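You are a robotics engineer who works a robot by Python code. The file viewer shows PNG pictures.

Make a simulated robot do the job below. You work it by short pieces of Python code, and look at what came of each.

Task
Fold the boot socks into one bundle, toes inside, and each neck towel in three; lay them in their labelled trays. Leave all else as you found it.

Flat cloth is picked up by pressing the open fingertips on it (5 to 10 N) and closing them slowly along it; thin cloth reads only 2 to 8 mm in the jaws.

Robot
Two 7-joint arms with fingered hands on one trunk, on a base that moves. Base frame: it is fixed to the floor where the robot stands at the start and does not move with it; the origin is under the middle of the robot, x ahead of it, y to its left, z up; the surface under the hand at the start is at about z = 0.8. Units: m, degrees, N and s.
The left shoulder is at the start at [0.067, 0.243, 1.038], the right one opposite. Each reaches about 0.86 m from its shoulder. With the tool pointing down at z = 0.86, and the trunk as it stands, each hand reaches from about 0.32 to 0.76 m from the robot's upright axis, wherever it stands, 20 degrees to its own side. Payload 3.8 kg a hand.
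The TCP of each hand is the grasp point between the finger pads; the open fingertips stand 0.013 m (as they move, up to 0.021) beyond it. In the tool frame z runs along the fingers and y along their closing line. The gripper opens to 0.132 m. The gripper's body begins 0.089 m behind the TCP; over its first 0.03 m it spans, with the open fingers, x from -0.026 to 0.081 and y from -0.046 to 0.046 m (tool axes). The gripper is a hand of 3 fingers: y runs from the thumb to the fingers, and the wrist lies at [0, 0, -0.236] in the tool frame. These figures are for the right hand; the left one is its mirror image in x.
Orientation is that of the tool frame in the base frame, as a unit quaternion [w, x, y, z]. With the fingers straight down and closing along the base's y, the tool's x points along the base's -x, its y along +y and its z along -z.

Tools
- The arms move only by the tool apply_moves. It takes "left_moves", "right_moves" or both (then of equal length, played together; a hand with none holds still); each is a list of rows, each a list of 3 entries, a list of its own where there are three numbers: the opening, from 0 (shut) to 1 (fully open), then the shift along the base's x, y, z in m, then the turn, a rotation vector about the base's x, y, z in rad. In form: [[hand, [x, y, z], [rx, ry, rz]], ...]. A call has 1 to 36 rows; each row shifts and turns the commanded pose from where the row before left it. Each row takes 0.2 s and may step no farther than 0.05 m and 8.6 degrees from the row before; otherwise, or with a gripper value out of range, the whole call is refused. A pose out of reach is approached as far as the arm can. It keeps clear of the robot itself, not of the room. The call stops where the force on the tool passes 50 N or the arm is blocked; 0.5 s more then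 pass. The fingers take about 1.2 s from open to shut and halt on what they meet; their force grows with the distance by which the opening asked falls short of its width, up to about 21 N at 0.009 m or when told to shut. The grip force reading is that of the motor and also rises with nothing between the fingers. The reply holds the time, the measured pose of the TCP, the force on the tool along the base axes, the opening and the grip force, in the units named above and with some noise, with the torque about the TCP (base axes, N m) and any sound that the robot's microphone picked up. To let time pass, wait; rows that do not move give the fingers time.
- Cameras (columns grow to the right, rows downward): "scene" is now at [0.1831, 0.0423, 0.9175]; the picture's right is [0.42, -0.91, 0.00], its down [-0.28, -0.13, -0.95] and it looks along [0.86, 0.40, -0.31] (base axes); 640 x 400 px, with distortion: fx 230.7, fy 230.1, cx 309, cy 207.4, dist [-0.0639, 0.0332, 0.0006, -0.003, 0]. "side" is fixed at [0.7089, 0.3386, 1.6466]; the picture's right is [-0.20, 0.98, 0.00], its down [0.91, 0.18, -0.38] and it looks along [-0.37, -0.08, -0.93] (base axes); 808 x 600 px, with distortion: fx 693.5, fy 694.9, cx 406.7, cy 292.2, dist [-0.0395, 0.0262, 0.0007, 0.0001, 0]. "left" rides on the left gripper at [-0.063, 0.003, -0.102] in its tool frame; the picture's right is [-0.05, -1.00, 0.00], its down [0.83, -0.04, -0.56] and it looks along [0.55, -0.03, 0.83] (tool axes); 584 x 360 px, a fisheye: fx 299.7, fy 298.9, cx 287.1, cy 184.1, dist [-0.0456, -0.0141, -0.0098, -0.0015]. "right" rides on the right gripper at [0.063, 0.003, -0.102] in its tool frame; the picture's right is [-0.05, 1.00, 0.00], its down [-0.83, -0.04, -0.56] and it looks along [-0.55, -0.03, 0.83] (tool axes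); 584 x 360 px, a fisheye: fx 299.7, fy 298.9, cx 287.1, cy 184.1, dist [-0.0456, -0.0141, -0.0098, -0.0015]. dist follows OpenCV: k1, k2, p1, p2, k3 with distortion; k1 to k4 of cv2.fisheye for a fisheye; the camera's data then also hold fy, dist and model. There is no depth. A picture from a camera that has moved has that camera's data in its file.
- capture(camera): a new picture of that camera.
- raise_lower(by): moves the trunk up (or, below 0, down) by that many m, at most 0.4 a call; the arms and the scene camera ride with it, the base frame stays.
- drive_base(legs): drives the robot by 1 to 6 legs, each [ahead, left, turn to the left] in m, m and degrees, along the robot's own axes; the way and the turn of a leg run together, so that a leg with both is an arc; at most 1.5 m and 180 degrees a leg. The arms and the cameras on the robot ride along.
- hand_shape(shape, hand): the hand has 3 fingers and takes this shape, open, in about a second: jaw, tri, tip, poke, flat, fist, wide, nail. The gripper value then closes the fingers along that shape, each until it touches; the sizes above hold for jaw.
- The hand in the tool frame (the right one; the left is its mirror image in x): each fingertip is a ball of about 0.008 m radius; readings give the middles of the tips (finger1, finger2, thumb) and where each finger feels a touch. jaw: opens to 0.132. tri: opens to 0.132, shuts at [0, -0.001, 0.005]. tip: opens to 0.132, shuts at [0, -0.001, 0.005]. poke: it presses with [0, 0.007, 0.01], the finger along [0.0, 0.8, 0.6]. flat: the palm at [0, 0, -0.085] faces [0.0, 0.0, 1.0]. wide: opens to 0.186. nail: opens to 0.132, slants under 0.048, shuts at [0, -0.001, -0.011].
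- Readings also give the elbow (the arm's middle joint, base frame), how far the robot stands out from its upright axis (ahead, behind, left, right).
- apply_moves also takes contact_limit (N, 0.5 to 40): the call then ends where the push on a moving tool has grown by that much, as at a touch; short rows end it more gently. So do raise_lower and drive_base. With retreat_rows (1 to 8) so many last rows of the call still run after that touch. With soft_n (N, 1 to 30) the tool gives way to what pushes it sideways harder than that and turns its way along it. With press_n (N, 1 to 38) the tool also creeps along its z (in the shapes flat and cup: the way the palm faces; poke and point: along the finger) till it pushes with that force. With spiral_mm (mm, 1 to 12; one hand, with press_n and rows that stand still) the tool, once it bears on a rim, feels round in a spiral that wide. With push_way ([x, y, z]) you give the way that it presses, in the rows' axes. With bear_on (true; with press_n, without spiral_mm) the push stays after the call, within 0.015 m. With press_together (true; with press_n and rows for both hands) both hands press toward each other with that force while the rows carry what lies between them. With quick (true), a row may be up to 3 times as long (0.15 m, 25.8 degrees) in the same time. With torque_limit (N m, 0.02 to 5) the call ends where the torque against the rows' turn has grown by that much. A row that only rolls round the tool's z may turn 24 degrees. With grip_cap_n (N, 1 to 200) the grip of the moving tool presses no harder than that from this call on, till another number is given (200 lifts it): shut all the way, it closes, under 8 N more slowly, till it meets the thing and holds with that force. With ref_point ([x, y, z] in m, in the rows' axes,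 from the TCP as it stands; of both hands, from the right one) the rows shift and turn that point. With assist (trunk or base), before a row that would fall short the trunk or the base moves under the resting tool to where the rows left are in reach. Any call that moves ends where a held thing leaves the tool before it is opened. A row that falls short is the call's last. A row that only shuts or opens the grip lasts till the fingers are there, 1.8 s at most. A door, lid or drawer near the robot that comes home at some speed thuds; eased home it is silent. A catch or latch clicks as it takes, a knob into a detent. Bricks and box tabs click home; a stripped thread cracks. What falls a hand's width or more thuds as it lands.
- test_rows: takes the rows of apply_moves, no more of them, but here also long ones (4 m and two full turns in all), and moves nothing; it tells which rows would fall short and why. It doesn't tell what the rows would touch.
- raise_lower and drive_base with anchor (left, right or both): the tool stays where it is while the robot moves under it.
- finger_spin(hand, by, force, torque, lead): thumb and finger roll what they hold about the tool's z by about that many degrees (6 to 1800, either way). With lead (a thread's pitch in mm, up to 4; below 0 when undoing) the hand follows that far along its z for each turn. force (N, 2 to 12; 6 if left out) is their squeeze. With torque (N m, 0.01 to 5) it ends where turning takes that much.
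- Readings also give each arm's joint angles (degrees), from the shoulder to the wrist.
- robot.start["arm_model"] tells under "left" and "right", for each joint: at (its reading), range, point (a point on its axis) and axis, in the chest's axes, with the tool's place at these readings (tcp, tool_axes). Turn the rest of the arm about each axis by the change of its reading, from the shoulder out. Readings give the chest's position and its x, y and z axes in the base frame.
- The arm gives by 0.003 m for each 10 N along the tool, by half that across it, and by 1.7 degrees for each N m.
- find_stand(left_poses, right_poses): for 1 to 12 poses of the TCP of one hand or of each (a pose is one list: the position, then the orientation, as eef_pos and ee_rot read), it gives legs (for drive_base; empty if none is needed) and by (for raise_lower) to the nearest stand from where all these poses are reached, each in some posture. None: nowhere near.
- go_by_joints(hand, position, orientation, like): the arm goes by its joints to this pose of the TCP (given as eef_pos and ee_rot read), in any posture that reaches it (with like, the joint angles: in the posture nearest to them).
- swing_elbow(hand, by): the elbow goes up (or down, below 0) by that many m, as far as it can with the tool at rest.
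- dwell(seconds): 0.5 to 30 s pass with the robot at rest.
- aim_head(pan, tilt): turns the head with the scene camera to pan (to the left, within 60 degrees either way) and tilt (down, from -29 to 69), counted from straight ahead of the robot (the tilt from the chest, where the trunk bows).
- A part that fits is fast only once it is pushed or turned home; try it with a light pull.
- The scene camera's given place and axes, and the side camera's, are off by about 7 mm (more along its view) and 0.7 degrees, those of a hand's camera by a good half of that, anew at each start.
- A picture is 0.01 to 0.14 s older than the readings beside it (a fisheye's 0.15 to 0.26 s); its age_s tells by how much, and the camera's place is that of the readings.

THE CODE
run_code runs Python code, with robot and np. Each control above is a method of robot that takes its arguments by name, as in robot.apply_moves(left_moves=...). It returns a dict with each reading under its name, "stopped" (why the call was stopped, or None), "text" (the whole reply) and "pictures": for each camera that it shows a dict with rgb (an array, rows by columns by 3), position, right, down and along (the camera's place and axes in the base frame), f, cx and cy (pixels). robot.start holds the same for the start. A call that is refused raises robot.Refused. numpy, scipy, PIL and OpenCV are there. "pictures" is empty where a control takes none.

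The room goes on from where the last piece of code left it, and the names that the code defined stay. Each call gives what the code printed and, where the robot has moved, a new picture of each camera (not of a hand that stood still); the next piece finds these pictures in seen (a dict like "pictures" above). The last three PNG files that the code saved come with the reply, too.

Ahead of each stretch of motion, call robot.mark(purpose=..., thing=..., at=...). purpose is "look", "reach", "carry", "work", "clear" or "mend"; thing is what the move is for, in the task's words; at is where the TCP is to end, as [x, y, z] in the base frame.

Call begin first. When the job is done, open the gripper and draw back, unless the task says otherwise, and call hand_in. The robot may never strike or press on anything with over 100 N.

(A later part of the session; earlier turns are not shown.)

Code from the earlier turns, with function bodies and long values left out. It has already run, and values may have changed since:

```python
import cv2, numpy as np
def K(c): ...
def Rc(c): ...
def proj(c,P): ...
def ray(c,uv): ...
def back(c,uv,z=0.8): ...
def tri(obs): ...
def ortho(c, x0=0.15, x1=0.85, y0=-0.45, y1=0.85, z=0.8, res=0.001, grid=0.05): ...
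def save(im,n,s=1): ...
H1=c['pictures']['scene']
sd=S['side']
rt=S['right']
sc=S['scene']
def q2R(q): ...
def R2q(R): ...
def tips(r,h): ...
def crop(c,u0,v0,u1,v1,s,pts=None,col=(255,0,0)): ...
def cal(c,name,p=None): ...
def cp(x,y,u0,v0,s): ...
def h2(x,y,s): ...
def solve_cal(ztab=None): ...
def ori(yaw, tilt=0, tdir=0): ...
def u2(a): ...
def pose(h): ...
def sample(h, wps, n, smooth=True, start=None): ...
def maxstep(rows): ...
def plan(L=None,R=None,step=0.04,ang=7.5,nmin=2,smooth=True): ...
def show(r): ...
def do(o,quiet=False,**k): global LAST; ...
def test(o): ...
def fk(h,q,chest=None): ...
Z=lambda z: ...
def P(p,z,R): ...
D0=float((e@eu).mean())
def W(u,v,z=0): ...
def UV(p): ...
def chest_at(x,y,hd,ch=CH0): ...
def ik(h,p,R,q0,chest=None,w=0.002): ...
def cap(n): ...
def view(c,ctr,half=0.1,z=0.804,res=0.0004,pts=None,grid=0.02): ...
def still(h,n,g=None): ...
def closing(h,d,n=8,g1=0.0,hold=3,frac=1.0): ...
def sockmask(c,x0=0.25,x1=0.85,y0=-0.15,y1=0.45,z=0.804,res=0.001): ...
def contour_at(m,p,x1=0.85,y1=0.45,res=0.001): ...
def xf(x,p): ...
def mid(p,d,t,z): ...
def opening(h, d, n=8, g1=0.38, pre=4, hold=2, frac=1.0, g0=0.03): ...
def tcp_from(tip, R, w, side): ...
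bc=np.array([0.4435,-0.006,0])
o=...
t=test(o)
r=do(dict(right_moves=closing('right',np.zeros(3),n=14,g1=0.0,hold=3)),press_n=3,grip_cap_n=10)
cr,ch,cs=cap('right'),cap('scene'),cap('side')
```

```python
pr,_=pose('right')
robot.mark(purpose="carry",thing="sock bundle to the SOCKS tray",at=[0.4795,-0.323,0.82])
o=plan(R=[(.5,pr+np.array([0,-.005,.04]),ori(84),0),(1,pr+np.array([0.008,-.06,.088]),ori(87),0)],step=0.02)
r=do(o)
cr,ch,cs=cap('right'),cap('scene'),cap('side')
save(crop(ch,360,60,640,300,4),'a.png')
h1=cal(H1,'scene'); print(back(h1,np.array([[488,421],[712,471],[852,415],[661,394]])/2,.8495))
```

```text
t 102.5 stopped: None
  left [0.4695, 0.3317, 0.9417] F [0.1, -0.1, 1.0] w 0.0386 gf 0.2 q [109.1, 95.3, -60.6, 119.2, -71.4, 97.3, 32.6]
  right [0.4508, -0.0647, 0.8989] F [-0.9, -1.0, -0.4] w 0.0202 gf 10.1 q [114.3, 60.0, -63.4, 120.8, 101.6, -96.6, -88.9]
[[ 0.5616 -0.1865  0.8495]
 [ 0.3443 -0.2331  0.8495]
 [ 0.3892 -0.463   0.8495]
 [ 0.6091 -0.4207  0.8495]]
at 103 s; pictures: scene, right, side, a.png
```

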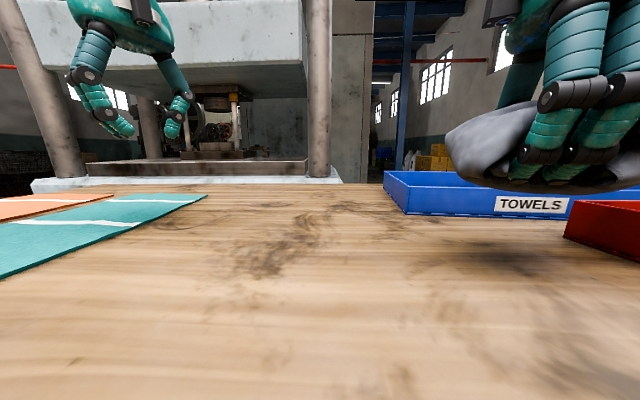

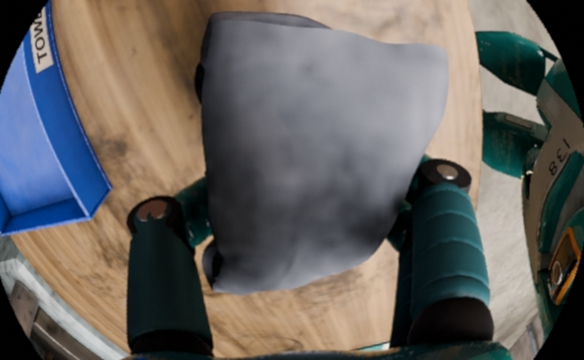

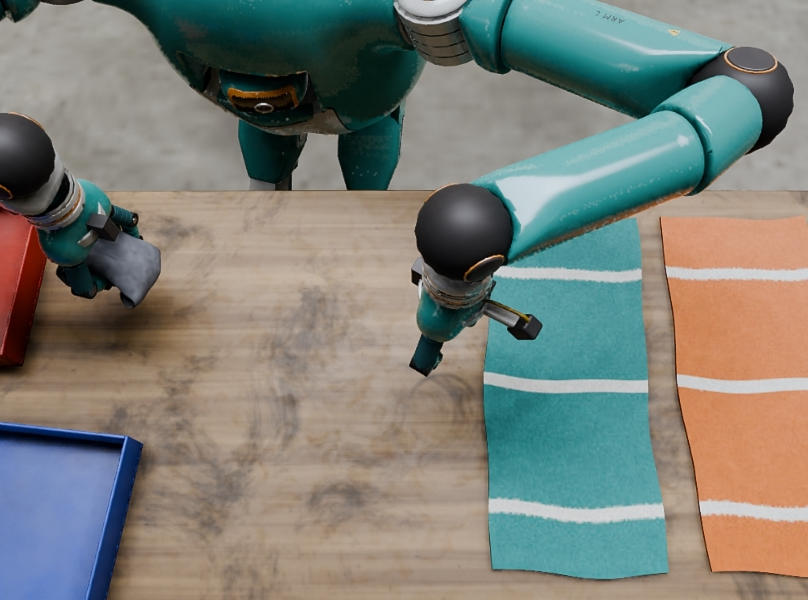

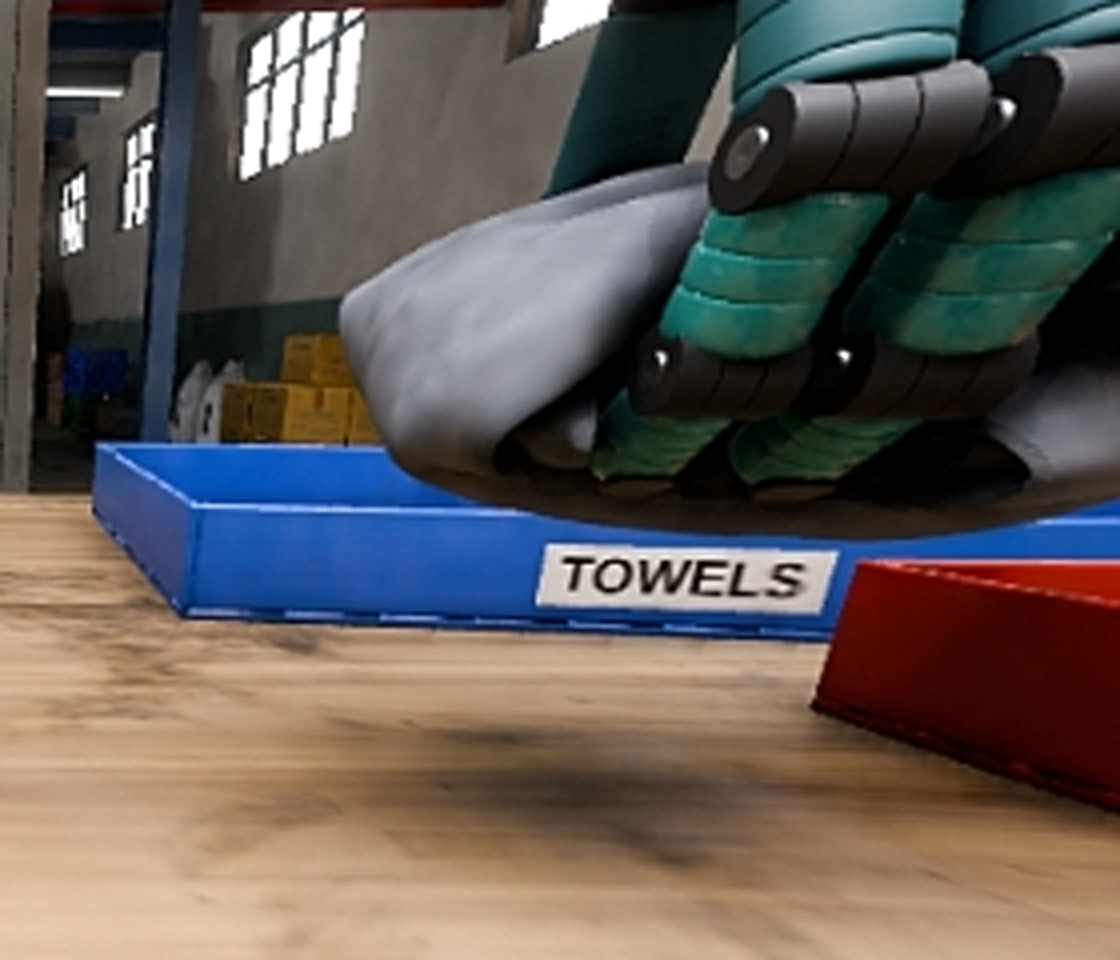

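```python
pr,_=pose('right'); rc=np.array([0.478,-0.324,0])
o=plan(R=[(.3,np.array([0.46,-0.17,0.912]),ori(92),0),(.68,rc+np.array([0,0.008,.90]),ori(100),0),(.85,rc+Z(.853),ori(101),0),(1,rc+Z(.825),ori(101),0)],step=0.03)
t=test(o)
if 'short' not in t['text']: r=do(o)
```

```text
17 rows: every row is in reach
right fingertips at the last pose, as now bent (base frame): [[0.465, -0.34, 0.822], [0.46, -0.316, 0.822], [0.492, -0.322, 0.824]]
t 106.3 stopped: None
  left [0.4696, 0.3317, 0.9417] F [0.7, 0.7, 0.9] w 0.0386 gf 0.1 q [109.0, 95.3, -60.7, 119.2, -71.5, 97.1, 32.6]
  right [0.4779, -0.3264, 0.8268] F [-0.5, 0.1, -0.2] w 0.0203 gf 10.1 q [88.7, 99.4, -61.7, 119.0, 97.0, -80.5, -147.6]
at 106 s; pictures: scene, right, side
```

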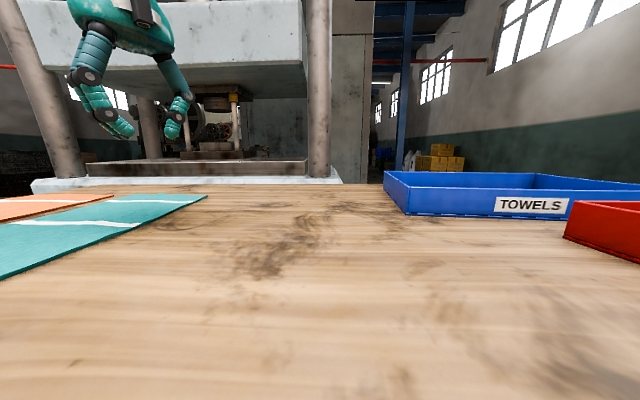

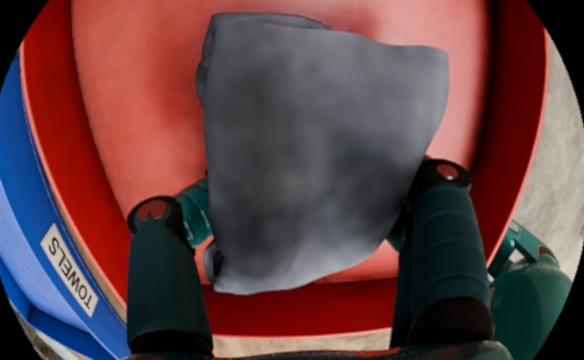

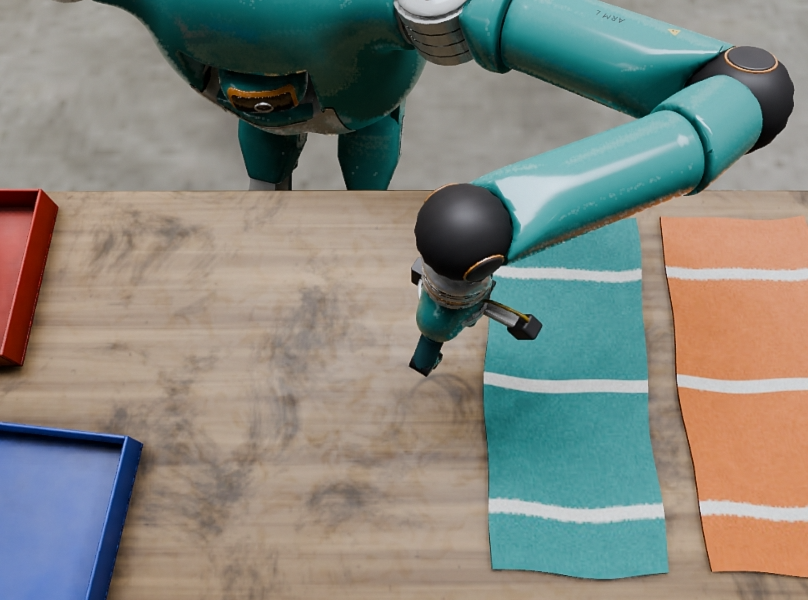

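```python
pr,Rr=pose('right')
robot.mark(purpose="clear",thing="sock bundle",at=[float(pr[0]),float(pr[1]),0.92])
rows=[[0.2,[0,0,-0.003],[0,0,0]]]+[[float(g),[0,0,0],[0,0,0]] for g in np.linspace(.3,1,8)]+[[1.0,[0,0,dz],[0,0,0]] for dz in (0.005,0.015,0.025,0.03,0.02)]
r=do(dict(right_moves=rows),grip_cap_n=200)
cr=cap('right')
save(np.hstack([view(cr,rc,0.14,.825,0.0004),cv2.resize(crop(cr,140,0,440,300,2),(700,700))]),'a.png')
```

```text
t 117.2 stopped: None
  left [0.4695, 0.3318, 0.9417] F [0.2, -0.6, 0.4] w 0.0386 gf 0.1 q [109.0, 95.3, -60.7, 119.2, -71.5, 97.2, 32.6]
  right [0.4774, -0.3243, 0.9173] F [0.1, 0.1, -0.5] w 0.1316 gf 0.1 q [96.4, 100.9, -54.0, 116.2, 105.6, -93.8, -148.7]
at 117 s; pictures: scene, right, side, a.png
```

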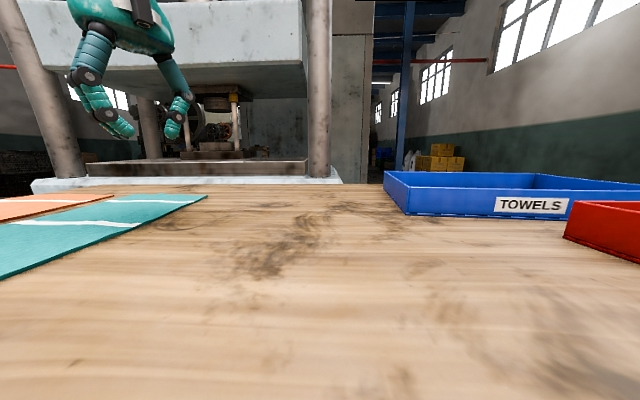

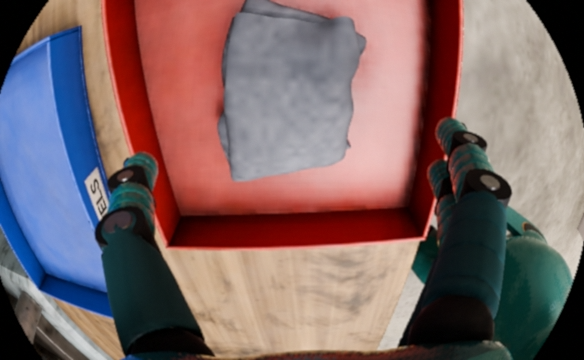

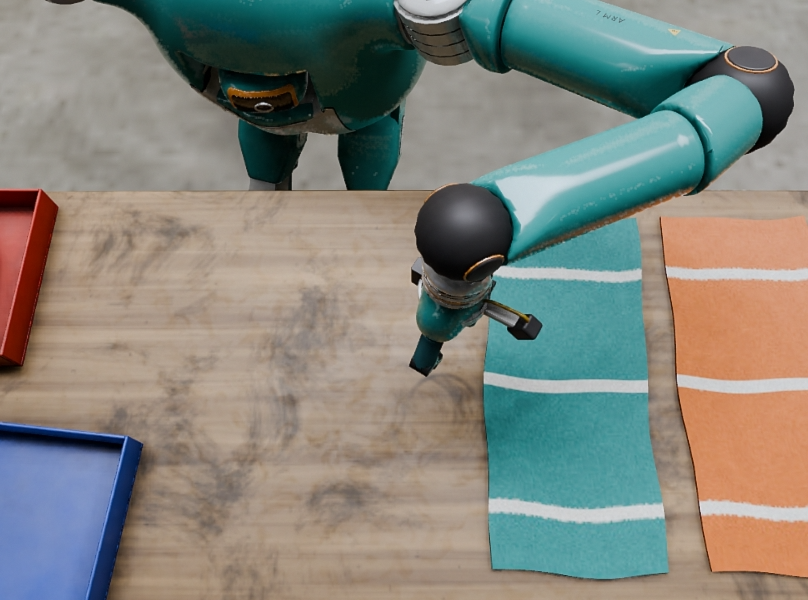

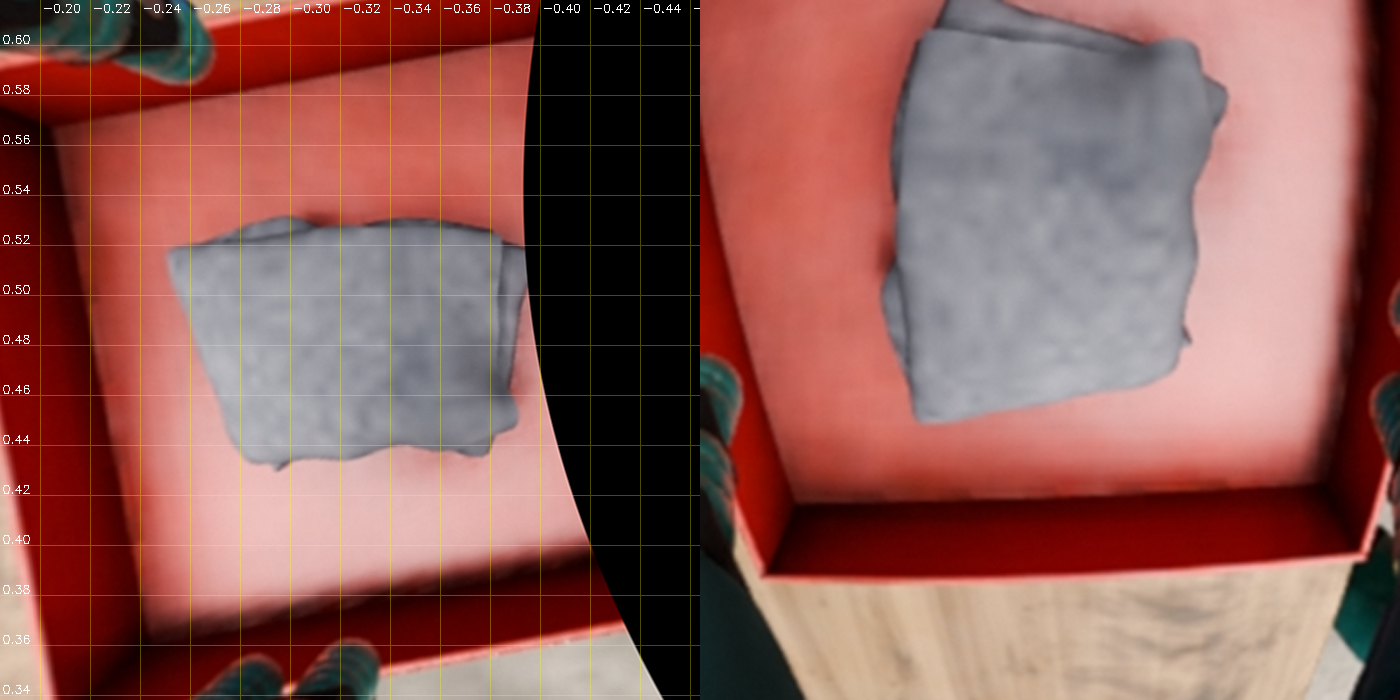

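```python
cs,ch,cl=cap('side'),cap('scene'),cap('left')
rtc=cal(rt,'right'); scc=cal(sc,'scene')
print('blue top rt',back(rtc,np.array([[569,648],[116,652],[672,868],[290,838]])/2.5-.3,.8495))
print('blue top H1',back(h1,np.array([[238,434],[232,402],[516,380],[608,393]])/2-.25,.8495))
print('far-left tri',tri([(rtc,h2(672,868,2.5)),(h1,h2(232,402,2)),(scc,h2(848,314,2))]))
print('far-right tri',tri([(h1,h2(516,380,2)),(scc,h2(1218,320,2)),(cr,[45,275])]))
print('near-right',tri([(rtc,h2(116,652,2.5)),(h1,h2(608,393,2))]))
a=ortho(cs,0.15,0.75,0.3,0.9,.804,0.0008); b=ortho(cal(sd,'side'),0.15,0.75,0.3,0.9,.804,0.0008)
save(np.hstack([a,b]),'a.png')
save(np.hstack([ortho(rtc,0.55,0.95,-0.45,0.1,.8495,0.0008),ortho(cs,0.55,0.95,-0.45,0.1,.8495,0.0008)]),'b.png')
save(ortho(cr,0.55,0.95,-0.45,0.1,.8495,0.0008),'c.png')
```

```text
blue top rt [[ 0.6319 -0.0042  0.8495]
 [ 0.6734 -0.3853  0.8495]
 [ 0.8935  0.018   0.8495]
 [ 0.929  -0.3495  0.8495]]
blue top H1 [[ 0.6299 -0.0092  0.8495]
 [ 0.872   0.0168  0.8495]
 [ 0.9028 -0.3533  0.8495]
 [ 0.662  -0.3769  0.8495]]
far-left tri [0.8942 0.0185 0.848 ]
far-right tri [ 0.6594 -0.2237  0.8937]
near-right [ 0.6722 -0.3836  0.8494]
at 117 s; pictures: a.png, b.png, c.png
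```

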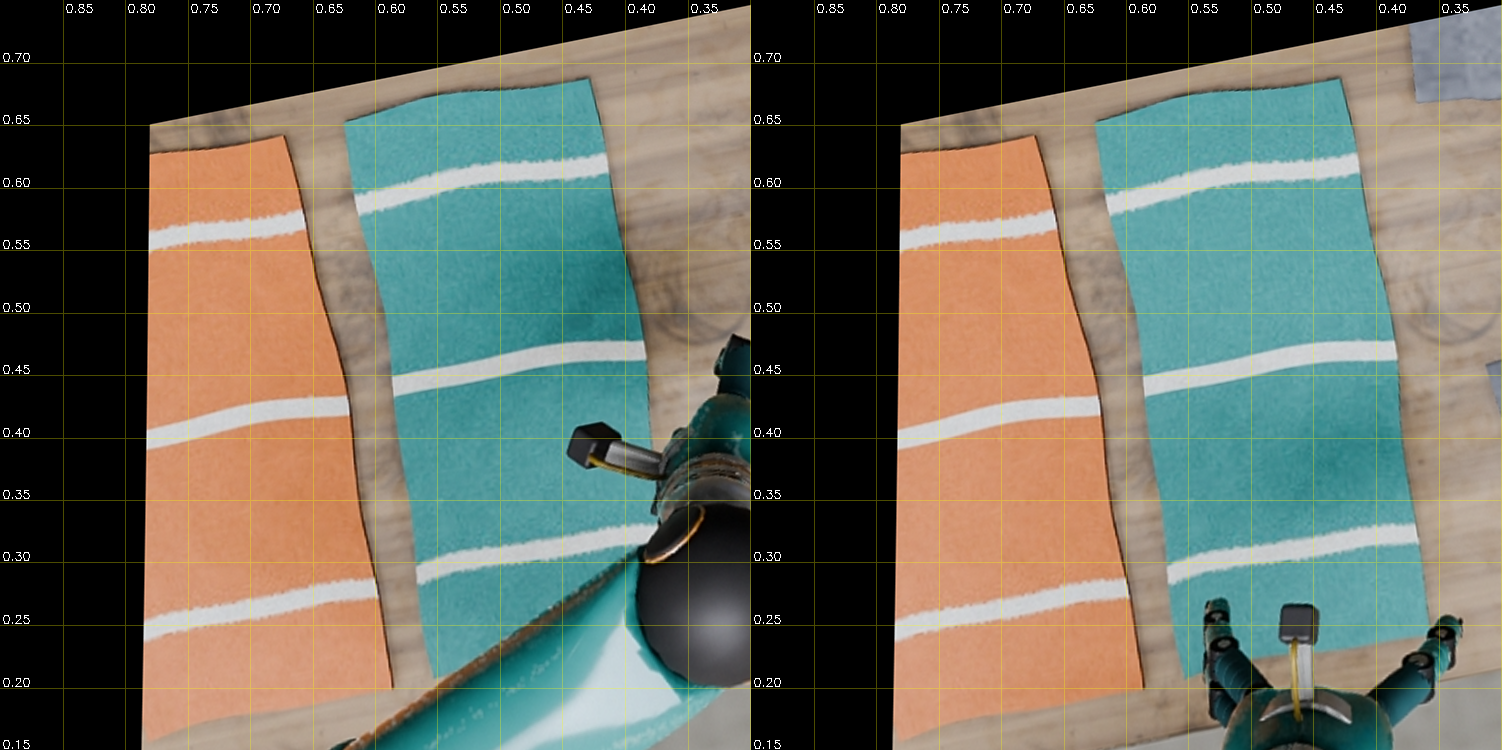

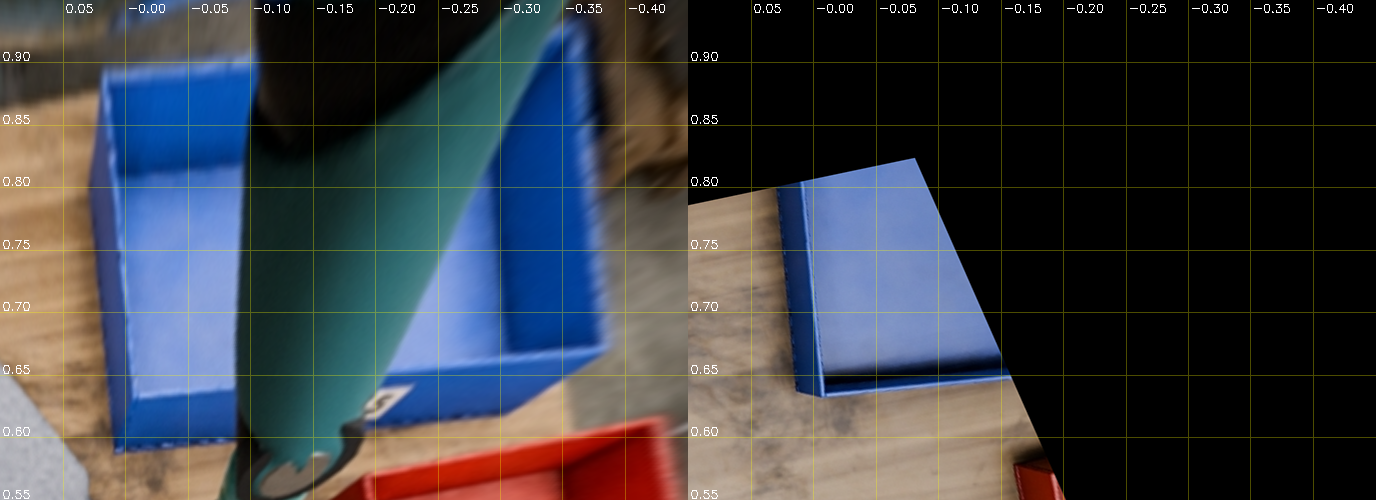

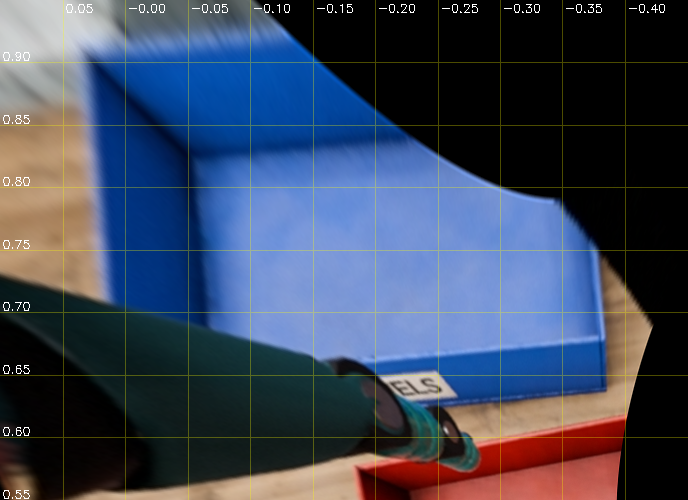

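```python
TC=np.array([0.7835,-0.182,0]); TA=6.0; e1=u2(TA); e2=u2(TA+90)
def segd(a,b,c,d):
    t=np.linspace(0,1,15)[:,None]; A=a+(b-a)*t; B=c+(d-c)*t
    return np.linalg.norm(A[:,None]-B[None],axis=2).min()
def ori2(yaw,fw,side,hd):
    # fingers lean by fw toward heading hd and by side toward hd+90
    v=np.tan(np.radians(fw))*u2(hd)+np.tan(np.radians(side))*u2(hd+90)
    return ori(yaw,np.degrees(np.arctan(np.linalg.norm(v))),np.degrees(np.arctan2(v[1],v[0])))
def edge_x(y,d): return (D0-d-0.197*y)/0.980
def evalstand(y,hd,sg,d=0.18,fwL=(42,30,25),fwR=(35,20,15),sd_=15,pr_=True):
    ch=chest_at(edge_x(y,d),y,hd); out=[]
    qa=np.array([120,45,-55,60,-95,95,-50.]); qb=np.array([115,50,-60,90,95,-95,0.])
    for (a,z),fl,fr in zip([(0.015,1.165),(0.165,.96),(0.015,.83)],fwL,fwR):
        c=TC+sg*a*e2+Z(z)
        qa,el,_=ik('left',c+0.07*e1,ori2(TA,fl,-sd_,TA),qa,ch); qb,er,_=ik('right',c-0.07*e1,ori2(TA,fr,sd_,TA),qb,ch)
        pa,_,A=fk('left',qa,ch); pb,_,B=fk('right',qb,ch)
        cl_=min(segd(A[3],A[5],B[3],B[5]),segd(A[5],pa,B[5],pb),segd(A[3],A[5],B[5],pb),segd(A[5],pa,B[3],B[5]))
        print('   ',a,z,np.round(qa).astype(int),round(el,1),np.round(qb).astype(int),round(er,1),'clear %.3f'%cl_)
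for y,hd,sg in [(-0.15,0,1),(-0.15,-10,1),(-0.2,0,1),(-0.33,0,-1),(-0.30,-8,-1)]:
    print(y,hd,sg,edge_x(y,.18)); evalstand(y,hd,sg)
```

```text
-0.15 0 1 0.11976223882152989
    0.015 1.165 [ 140   30  -61   45 -112   83  -39] 0.0 [136  51 -55  85  85 -93 -30] 0.0 clear 0.105
    0.165 0.96 [ 113   56  -59   78 -105   76  -36] 0.0 [124  29 -64  78  81 -83 -20] 0.0 clear 0.119
    0.015 0.83 [ 111   30  -66   56 -111   68  -33] 0.0 [105  49 -65  92  80 -74 -30] 0.0 clear 0.124
-0.15 -10 1 0.11976223882152989
    0.015 1.165 [ 134   47  -57   64 -115   91  -31] 0.0 [140  38 -57  74  86 -89 -36] 0.0 clear 0.105
    0.165 0.96 [ 106   73  -56   90 -103   77  -31] 0.0 [129  15 -65  63  83 -80 -29] 0.0 clear 0.119
    0.015 0.83 [ 104   48  -64   74 -113   70  -24] 0.0 [111  34 -68  79  82 -74 -37] 0.0 clear 0.124
-0.2 0 1 0.12981325922969314
    0.015 1.165 [ 136   39  -58   58 -112   86  -37] 0.0 [139  45 -57  82  84 -93 -26] 0.0 clear 0.105
    0.165 0.96 [ 109   62  -56   82 -103   76  -40] 0.0 [127  21 -65  70  80 -82 -19] 0.0 clear 0.119
    0.015 0.83 [ 107   39  -63   67 -112   69  -32] 0.0 [108  42 -68  90  79 -74 -25] 0.0 clear 0.124
-0.33 0 -1 0.15594591229091767
    0.015 1.165 [ 130   55  -52   74 -109   90  -39] 0.0 [145  31 -61  72  82 -91 -21] 0.0 clear 0.105
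    0.165 0.96 [ 118   35  -59   66 -114   80  -28] 0.0 [118  54 -62  98  87 -82 -24] 0.0 clear 0.119
    0.015 0.83 [  99   54  -58   81 -110   70  -35] 0.0 [114  28 -71  81  77 -74 -17] 0.0 clear 0.124
-0.3 -8 -1 0.1499153000460197
    0.015 1.165 [ 127   63  -50   80 -110   94  -34] 0.0 [146  25 -60  66  84 -88 -28] 0.0 clear 0.105
    0.165 0.96 [ 115   42  -57   72 -115   83  -23] 0.0 [120  46 -63  89  88 -81 -33] 0.0 clear 0.119
    0.015 0.83 [  94   63  -56   88 -111   71  -28] 0.0 [116  21 -71  74  79 -73 -26] 0.0 clear 0.124
at 117 s; pictures: none, as the robot has not moved
```

```python
tn=np.array([[0.2445,0.3578],[0.2082,0.5543]]); 
tf=back(cs,np.array([[493,569],[667.5,572]]),.804)[:,:2]; print(tf)
# side edges and far edge near the pinch
im=ortho(cs,0.15,0.75,0.3,0.9,.804,0.001,0).astype(int)
teal=((im[...,1]-im[...,0])>25)|((im.min(2)>170)&(im.max(2)-im.min(2)<20))
for x in (0.50,0.52,0.54,0.56):
    row=np.where(teal[int((0.75-x)*1000),270:560])[0]+270; print(x,0.9-row.max()/1000,0.9-row.min()/1000)
for y in (0.44,0.46,0.53,0.59,0.61):
    col=np.where(teal[:,int((0.9-y)*1000)])[0]; print(y,0.75-col.min()/1000)
```

```text
[[0.6876 0.4305]
 [0.6525 0.6245]]
0.5 0.389 0.5920000000000001
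0.52 0.394 0.597
0.54 0.399 0.603
0.56 0.404 0.609
0.44 0.685
0.46 0.6819999999999999
0.53 0.676
0.59 0.663
0.61 0.656
at 117 s; pictures: none, as the robot has not moved
```

```python
PR=np.array([0.540,0.430,0]); PL=np.array([0.520,0.565,0]); YT=99.0
robot.mark(purpose="reach",thing="teal neck towel",at=[0.53,0.4975,0.816])
r=robot.drive_base(legs=[[-0.06,0.36,0]]); LAST=dict(r); show(r); print(r['robot x, y, heading'])
pl,_=pose('left'); pr,_=pose('right')
o=plan(L=[(.7,PL+np.array([0,.01,.89]),ori(YT-3),.34),(1,PL+Z(.845),ori(YT),.34)],R=[(.7,PR+np.array([-.01,-.04,.895]),ori(YT),.4),(1,PR+Z(.845),ori(YT),.34)],step=0.045)
t=test(o)
if 'short' not in t['text']: r=do(o)
cl,cr=cap('left'),cap('right')
save(np.hstack([view(cl,PL+[.04,0,0],0.14,.804,0.0004,pts=tips(LAST,'left')),view(cr,PR+[.04,0,0],0.14,.804,0.0004,pts=tips(LAST,'right'))]),'a.png')
```

```text
t 121.1 stopped: None
  left [0.4088, 0.6914, 0.9401] F [0.3, -0.3, -0.9] w 0.0386 gf 0.0 q [109.0, 95.3, -60.7, 119.2, -71.5, 97.1, 32.6]
  right [0.4181, 0.0344, 0.9176] F [0.5, 0.7, -0.4] w 0.1316 gf 0.2 q [96.4, 100.9, -54.1, 116.1, 105.5, -93.7, -148.7]
[-0.0201, 0.3888, 0.0]
18 rows: every row is in reach
left fingertips at the last pose, as now bent (base frame): [[0.49, 0.573, 0.84], [0.494, 0.55, 0.84], [0.548, 0.57, 0.841]]
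right fingertips at the last pose, as now bent (base frame): [[0.468, 0.407, 0.84], [0.464, 0.431, 0.84], [0.613, 0.443, 0.841]]
t 125.1 stopped: None
  left [0.52, 0.5664, 0.845] F [0.0, 0.2, 1.0] w 0.0435 gf 0.1 q [108.6, 63.6, -69.8, 97.4, -86.5, 91.4, 67.4]
  right [0.5386, 0.432, 0.8428] F [-0.7, -0.5, -0.6] w 0.0443 gf 0.1 q [115.3, 27.6, -67.2, 70.1, 85.7, -96.0, -121.9]
at 125 s; pictures: scene, right, left, side, a.png
```

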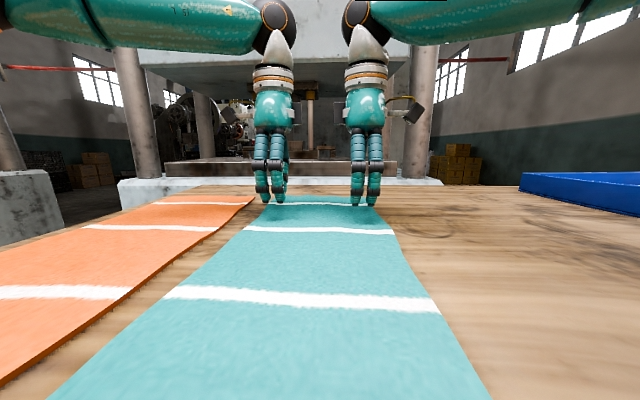

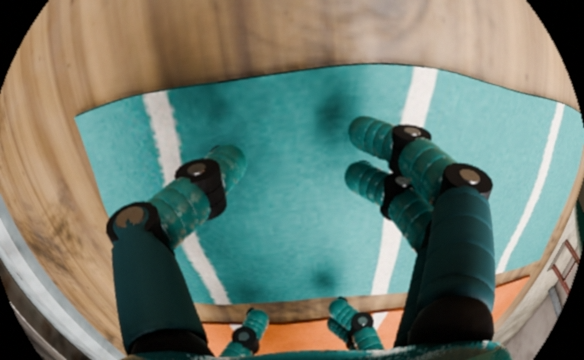

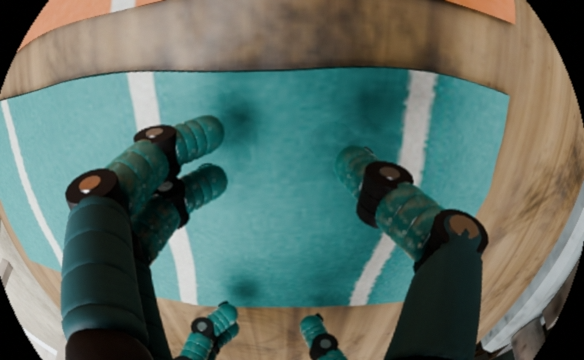

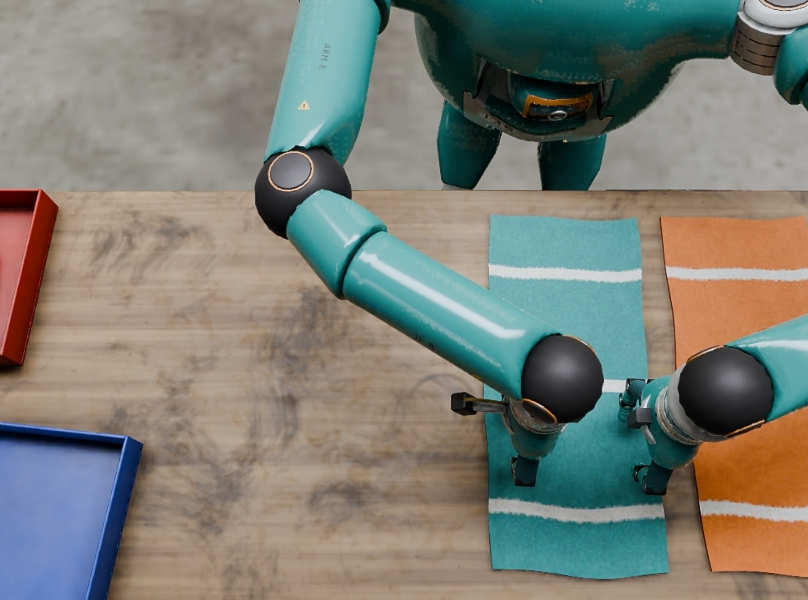

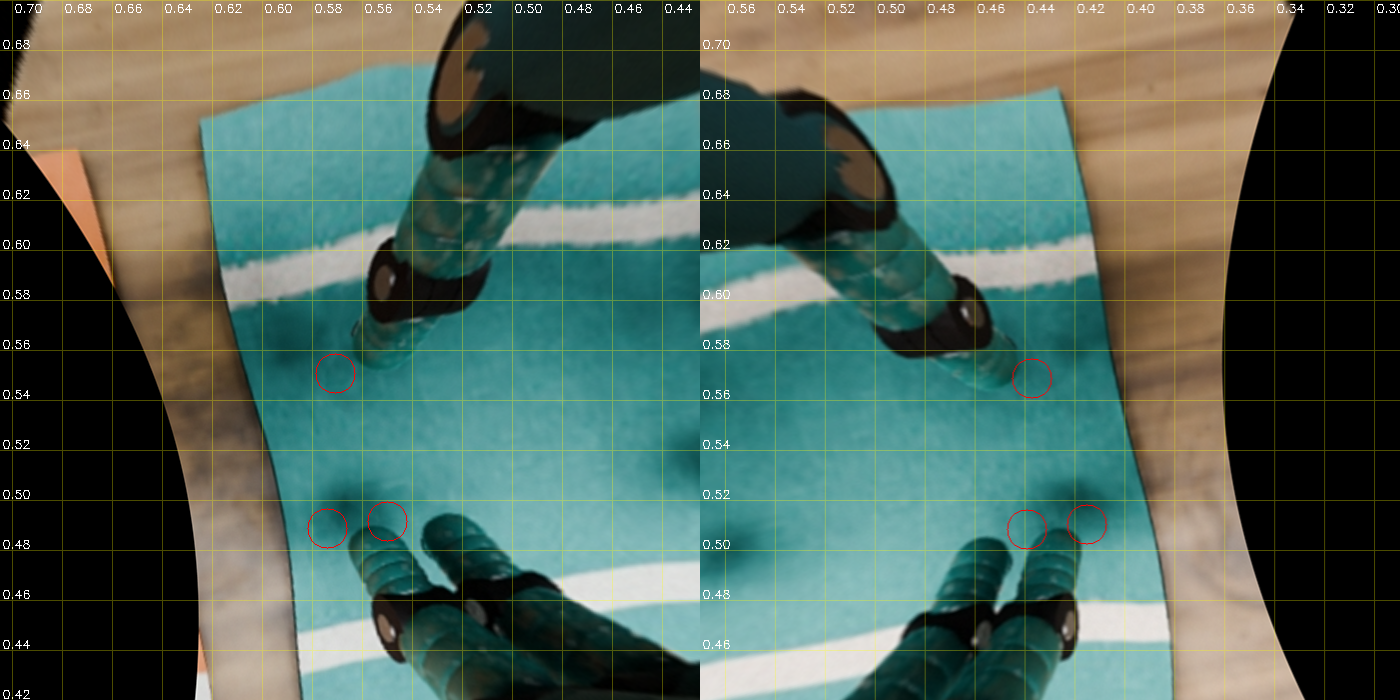

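```python
PR=np.array([0.5395,0.429,0]); PL=np.array([0.520,0.565,0])
r=do(plan(L=[(1,PL+Z(.821),ori(YT),.34)],R=[(1,PR+Z(.821),ori(YT),.34)],step=0.012),quiet=True)
r=do(dict(left_moves=still('left',5),right_moves=still('right',5)),press_n=7)
r=do(dict(left_moves=closing('left',np.zeros(3),n=7),right_moves=closing('right',np.zeros(3),n=7)),press_n=7)
print(r['left_fingertips'],r['right_fingertips'])
```

```text
t 127.5 stopped: None
  left [0.5197, 0.5645, 0.8162] F [-0.2, 0.6, 8.6] w 0.0448 gf 0.1 q [105.8, 62.6, -70.8, 97.5, -89.0, 88.6, 67.7]
  right [0.5396, 0.4276, 0.8171] F [-0.7, -0.6, 8.5] w 0.0449 gf 0.0 q [113.3, 27.5, -69.3, 70.0, 85.0, -93.1, -122.7]
t 132.0 stopped: None
  left [0.52, 0.5633, 0.8143] F [-2.6, -0.7, 7.8] w 0.0079 gf 21.1 q [105.6, 62.5, -70.8, 97.5, -89.2, 88.4, 67.7]
  right [0.5393, 0.4281, 0.8142] F [-1.6, -0.5, 7.1] w 0.0081 gf 21.2 q [113.1, 27.4, -69.2, 70.0, 84.8, -93.0, -122.8]
[[-0.0116, 0.0078, 0.0027], [0.0118, 0.008, 0.0043], [0.0006, -0.0081, 0.0019]] [[0.0116, 0.0079, 0.0041], [-0.012, 0.0091, 0.0032], [0.0001, -0.0075, 0.0013]]
at 132 s; pictures: scene, right, left, side
```

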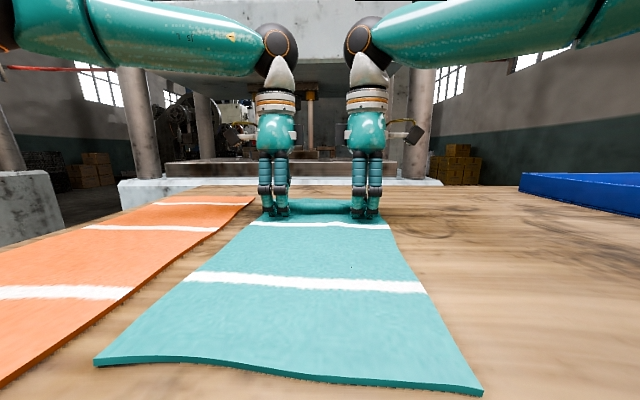

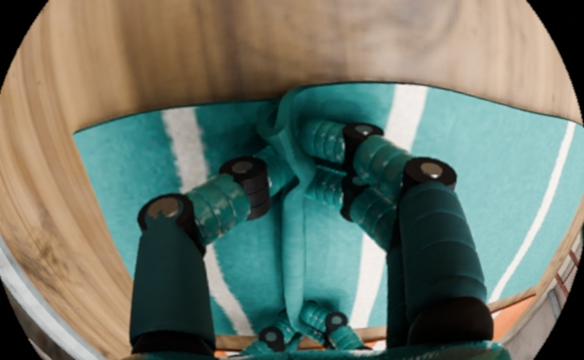

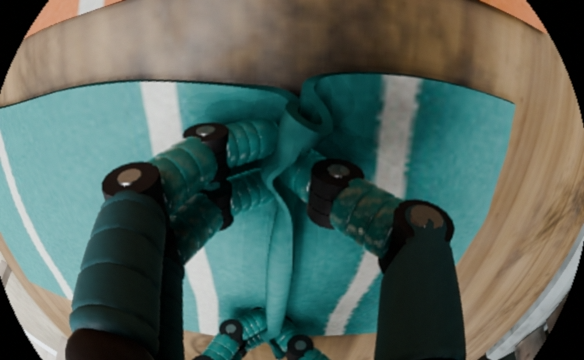

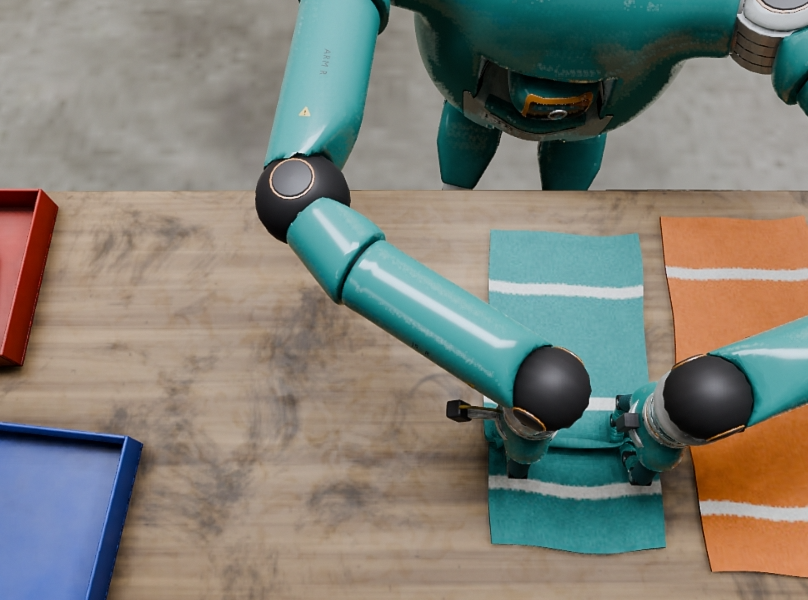

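```python
from scipy.interpolate import PchipInterpolator
PAIR={}
def pair_now():
    pl,_=pose('left'); pr,_=pose('right'); d=pl-pr
    return (pl+pr)/2,np.degrees(np.arctan2(d[1],d[0])),np.hypot(d[0],d[1])
def pair_plan(wps,tilt0,step=0.035,ang=7.5,nmin=2,g=0.0,linear=False):
    # wps: (t, centre, phi, spacing, (fwL,sideL,fwR,sideR))
    c0,f0,s0=pair_now()
    ts=[0]+[w[0] for w in wps]; V=np.array([np.r_[c0,f0,s0,tilt0]]+[np.r_[w[1],w[2],w[3],w[4]] for w in wps])
    I=(lambda t:np.array([np.interp(t,ts,V[:,i]) for i in range(V.shape[1])]).T) if linear else PchipInterpolator(ts,V)
    for n in range(nmin,60):
        X=I(np.linspace(0,1,n+1)); o={}
        for h,sg,k in(('left',1,5),('right',-1,7)):
            p0,r0=pose(h); rows=[]
            for i,x in enumerate(X[1:]):
                p=x[:3]+sg*x[4]/2*u2(x[3]); R=ori2(x[3],x[k],x[k+1],TA)
                rows.append([float(g),(p-p0).tolist(),(R*r0.inv()).as_rotvec().tolist()]); p0,r0=p,R
            o[h+'_moves']=rows
        if all(maxstep(v)[0]<=step and maxstep(v)[1]<=ang for v in o.values()): return o
c0,f0,SP=pair_now(); print(c0,f0,SP)
base1=np.array([0.125,-0.17,0]); bnow=np.r_[LAST['robot x, y, heading'][:2],0]
hi1=TC+0.02*e2+Z(1.165); cend=hi1-base1+bnow; print(cend)
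TH_=(38,-12,26,12)
o=pair_plan([(.25,np.array([0.515,0.492,.96]),98,SP,(8,0,8,0)),(.5,np.array([0.515,0.47,1.115]),90,SP,(22,-3,22,3)),(1,cend,TA,SP,TH_)],(0,0,0,0),step=0.035,ang=7.5)
t=test(o)
robot.mark(purpose="carry",thing="teal neck towel to the TOWELS tray",at=(TC+0.02*e2+Z(.83)).tolist())
if 'short' not in t['text']: r=do(o)
```

```text
[0.5296 0.4957 0.8143] 98.12416927148969 0.13657060445059183
[0.6362 0.3969 1.165 ]
35 rows: every row is in reach
left fingertips at the last pose, as now bent (base frame): [[0.715, 0.414, 1.165], [0.697, 0.41, 1.15], [0.705, 0.397, 1.161]]
right fingertips at the last pose, as now bent (base frame): [[0.558, 0.398, 1.154], [0.579, 0.4, 1.165], [0.571, 0.382, 1.158]]
t 139.5 stopped: None
  left [0.7041, 0.4053, 1.161] F [-3.8, -0.2, -0.5] w 0.0071 gf 20.9 q [143.6, 34.2, -71.7, 46.3, -99.5, 82.9, -39.4]
  right [0.5695, 0.3893, 1.1606] F [3.9, 0.5, -1.4] w 0.0054 gf 21.0 q [141.9, 45.0, -62.2, 72.4, 93.6, -95.8, -33.1]
at 140 s; pictures: scene, right, left, side
```

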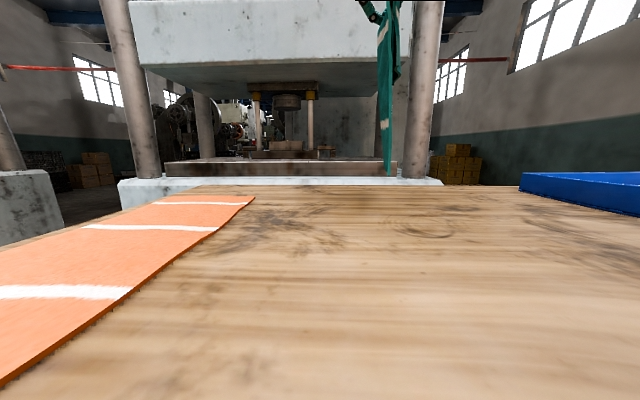

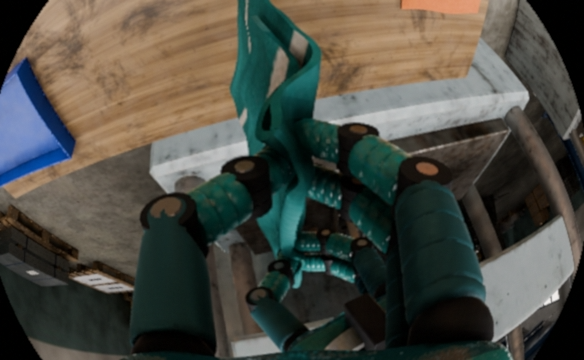

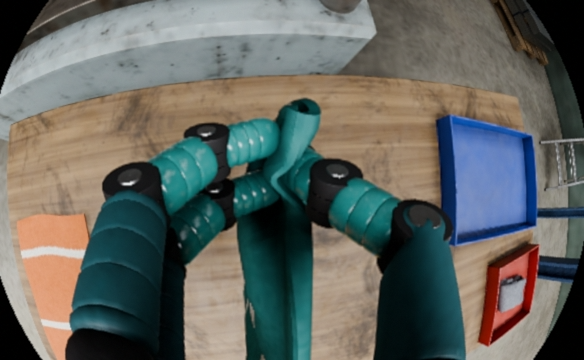

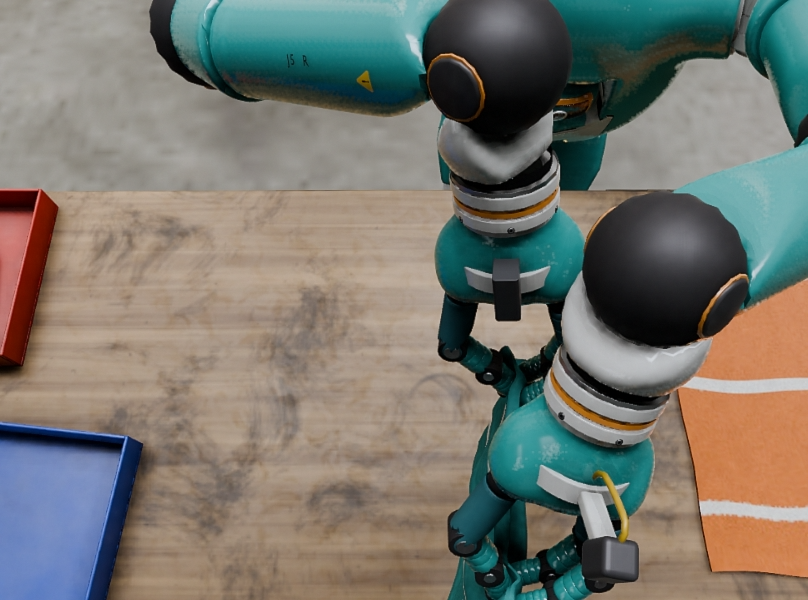

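```python
cl,cr,ch,cs=cap('left'),cap('right'),cap('scene'),cap('side')
save(np.hstack([crop(ch,340,0,440,200,5),crop(cr,200,0,360,200,5)]),'a.png')
def on_x(c,uv,x):
    r_=ray(c,uv); t=(x-c['position'][0])/r_[:,0]; return c['position']+r_*t[:,None]
print(on_x(ch,[[388,175],[395,78]],0.54))
save(ortho(cl,0.3,1.0,-0.5,0.1,.8495,0.0008),'b.png')
```

```text
[[0.54   0.3902 0.8716]
 [0.54   0.3897 1.0089]]
at 141 s; pictures: a.png, b.png
```

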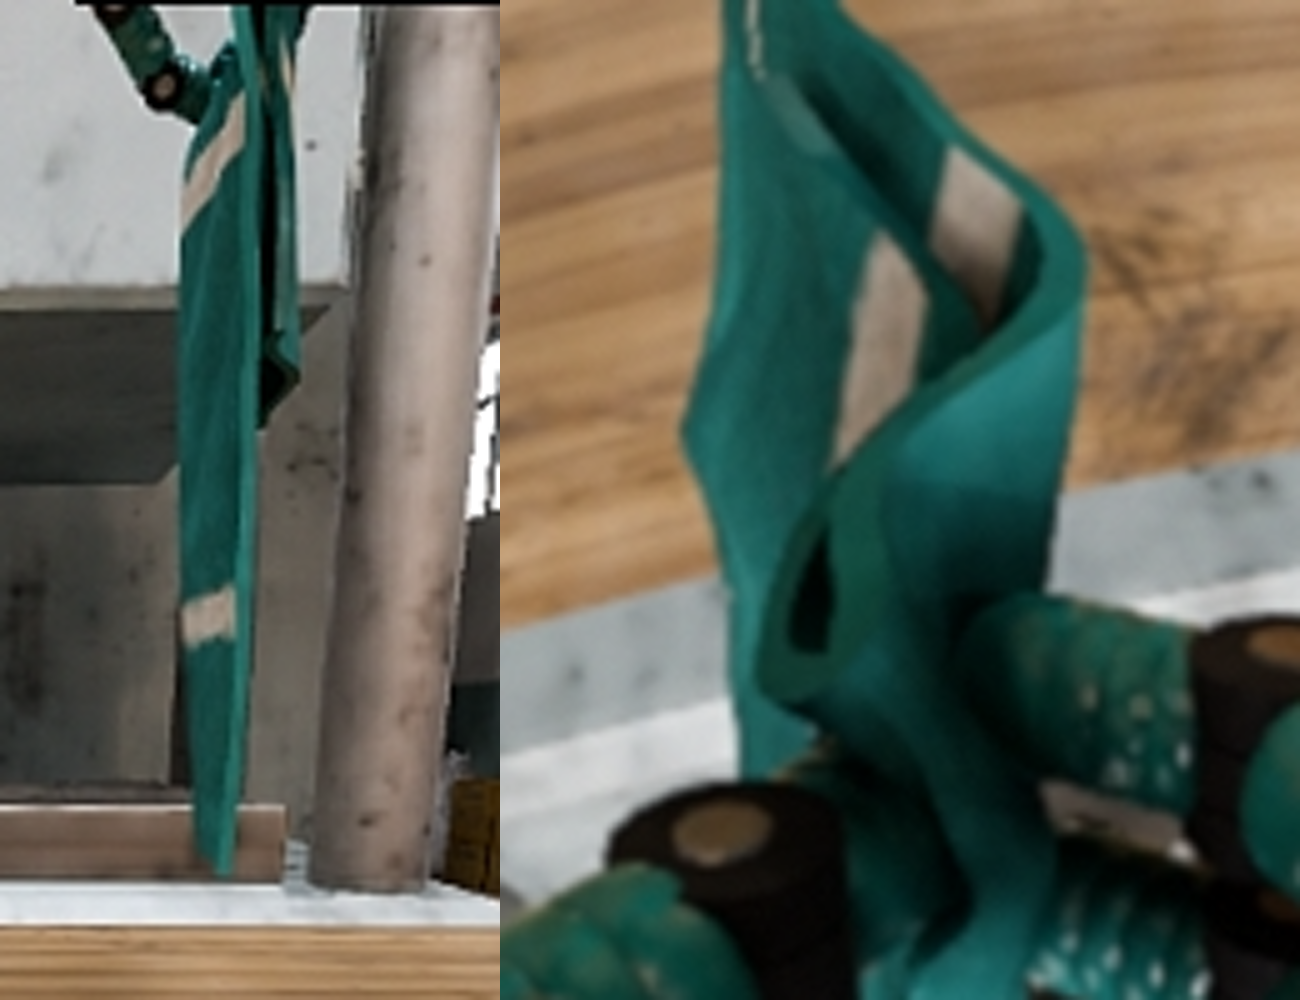

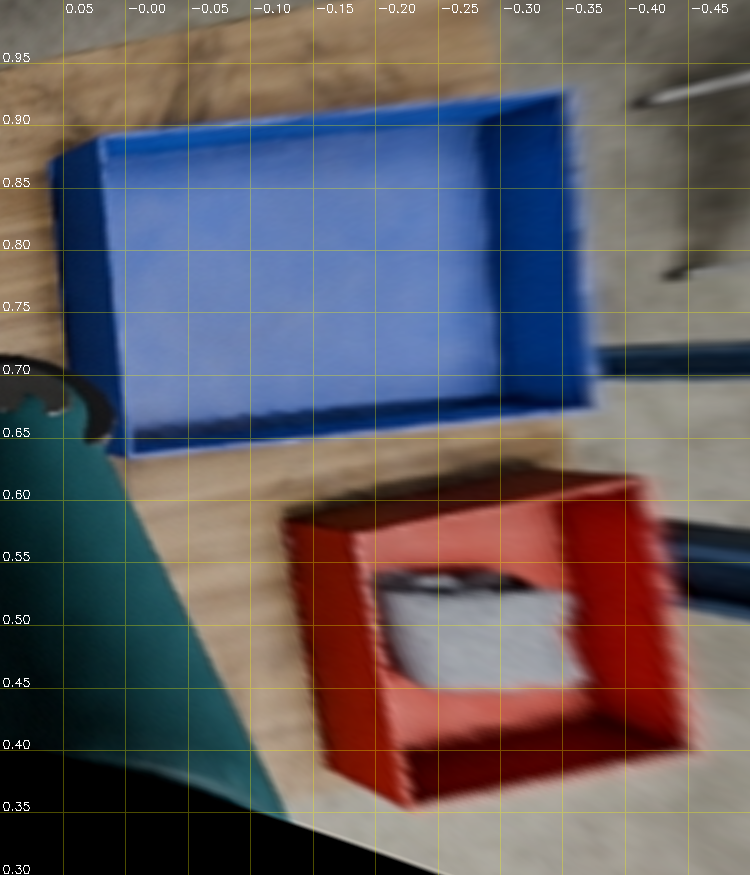

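```python
bnow=LAST['robot x, y, heading']
r=robot.drive_base(legs=[[0.125-bnow[0],-0.17-bnow[1],0]]); LAST=dict(r); show(r); print(r['robot x, y, heading']); print(pair_now())
```

```text
t 146.4 stopped: None
  left [0.8475, -0.1459, 1.1619] F [-3.1, 0.0, -0.1] w 0.0071 gf 21.5 q [143.6, 34.4, -71.8, 46.8, -99.6, 82.9, -39.1]
  right [0.7153, -0.1627, 1.1606] F [3.0, 0.5, -1.3] w 0.0054 gf 21.2 q [141.8, 45.1, -62.2, 72.6, 93.6, -95.7, -33.1]
[0.1236, -0.1674, 0.3]
(array([ 0.7814, -0.1543,  1.1612]), np.float64(7.242338145957841), np.float64(0.13326319822066404))
at 146 s; pictures: scene, right, left, side
```

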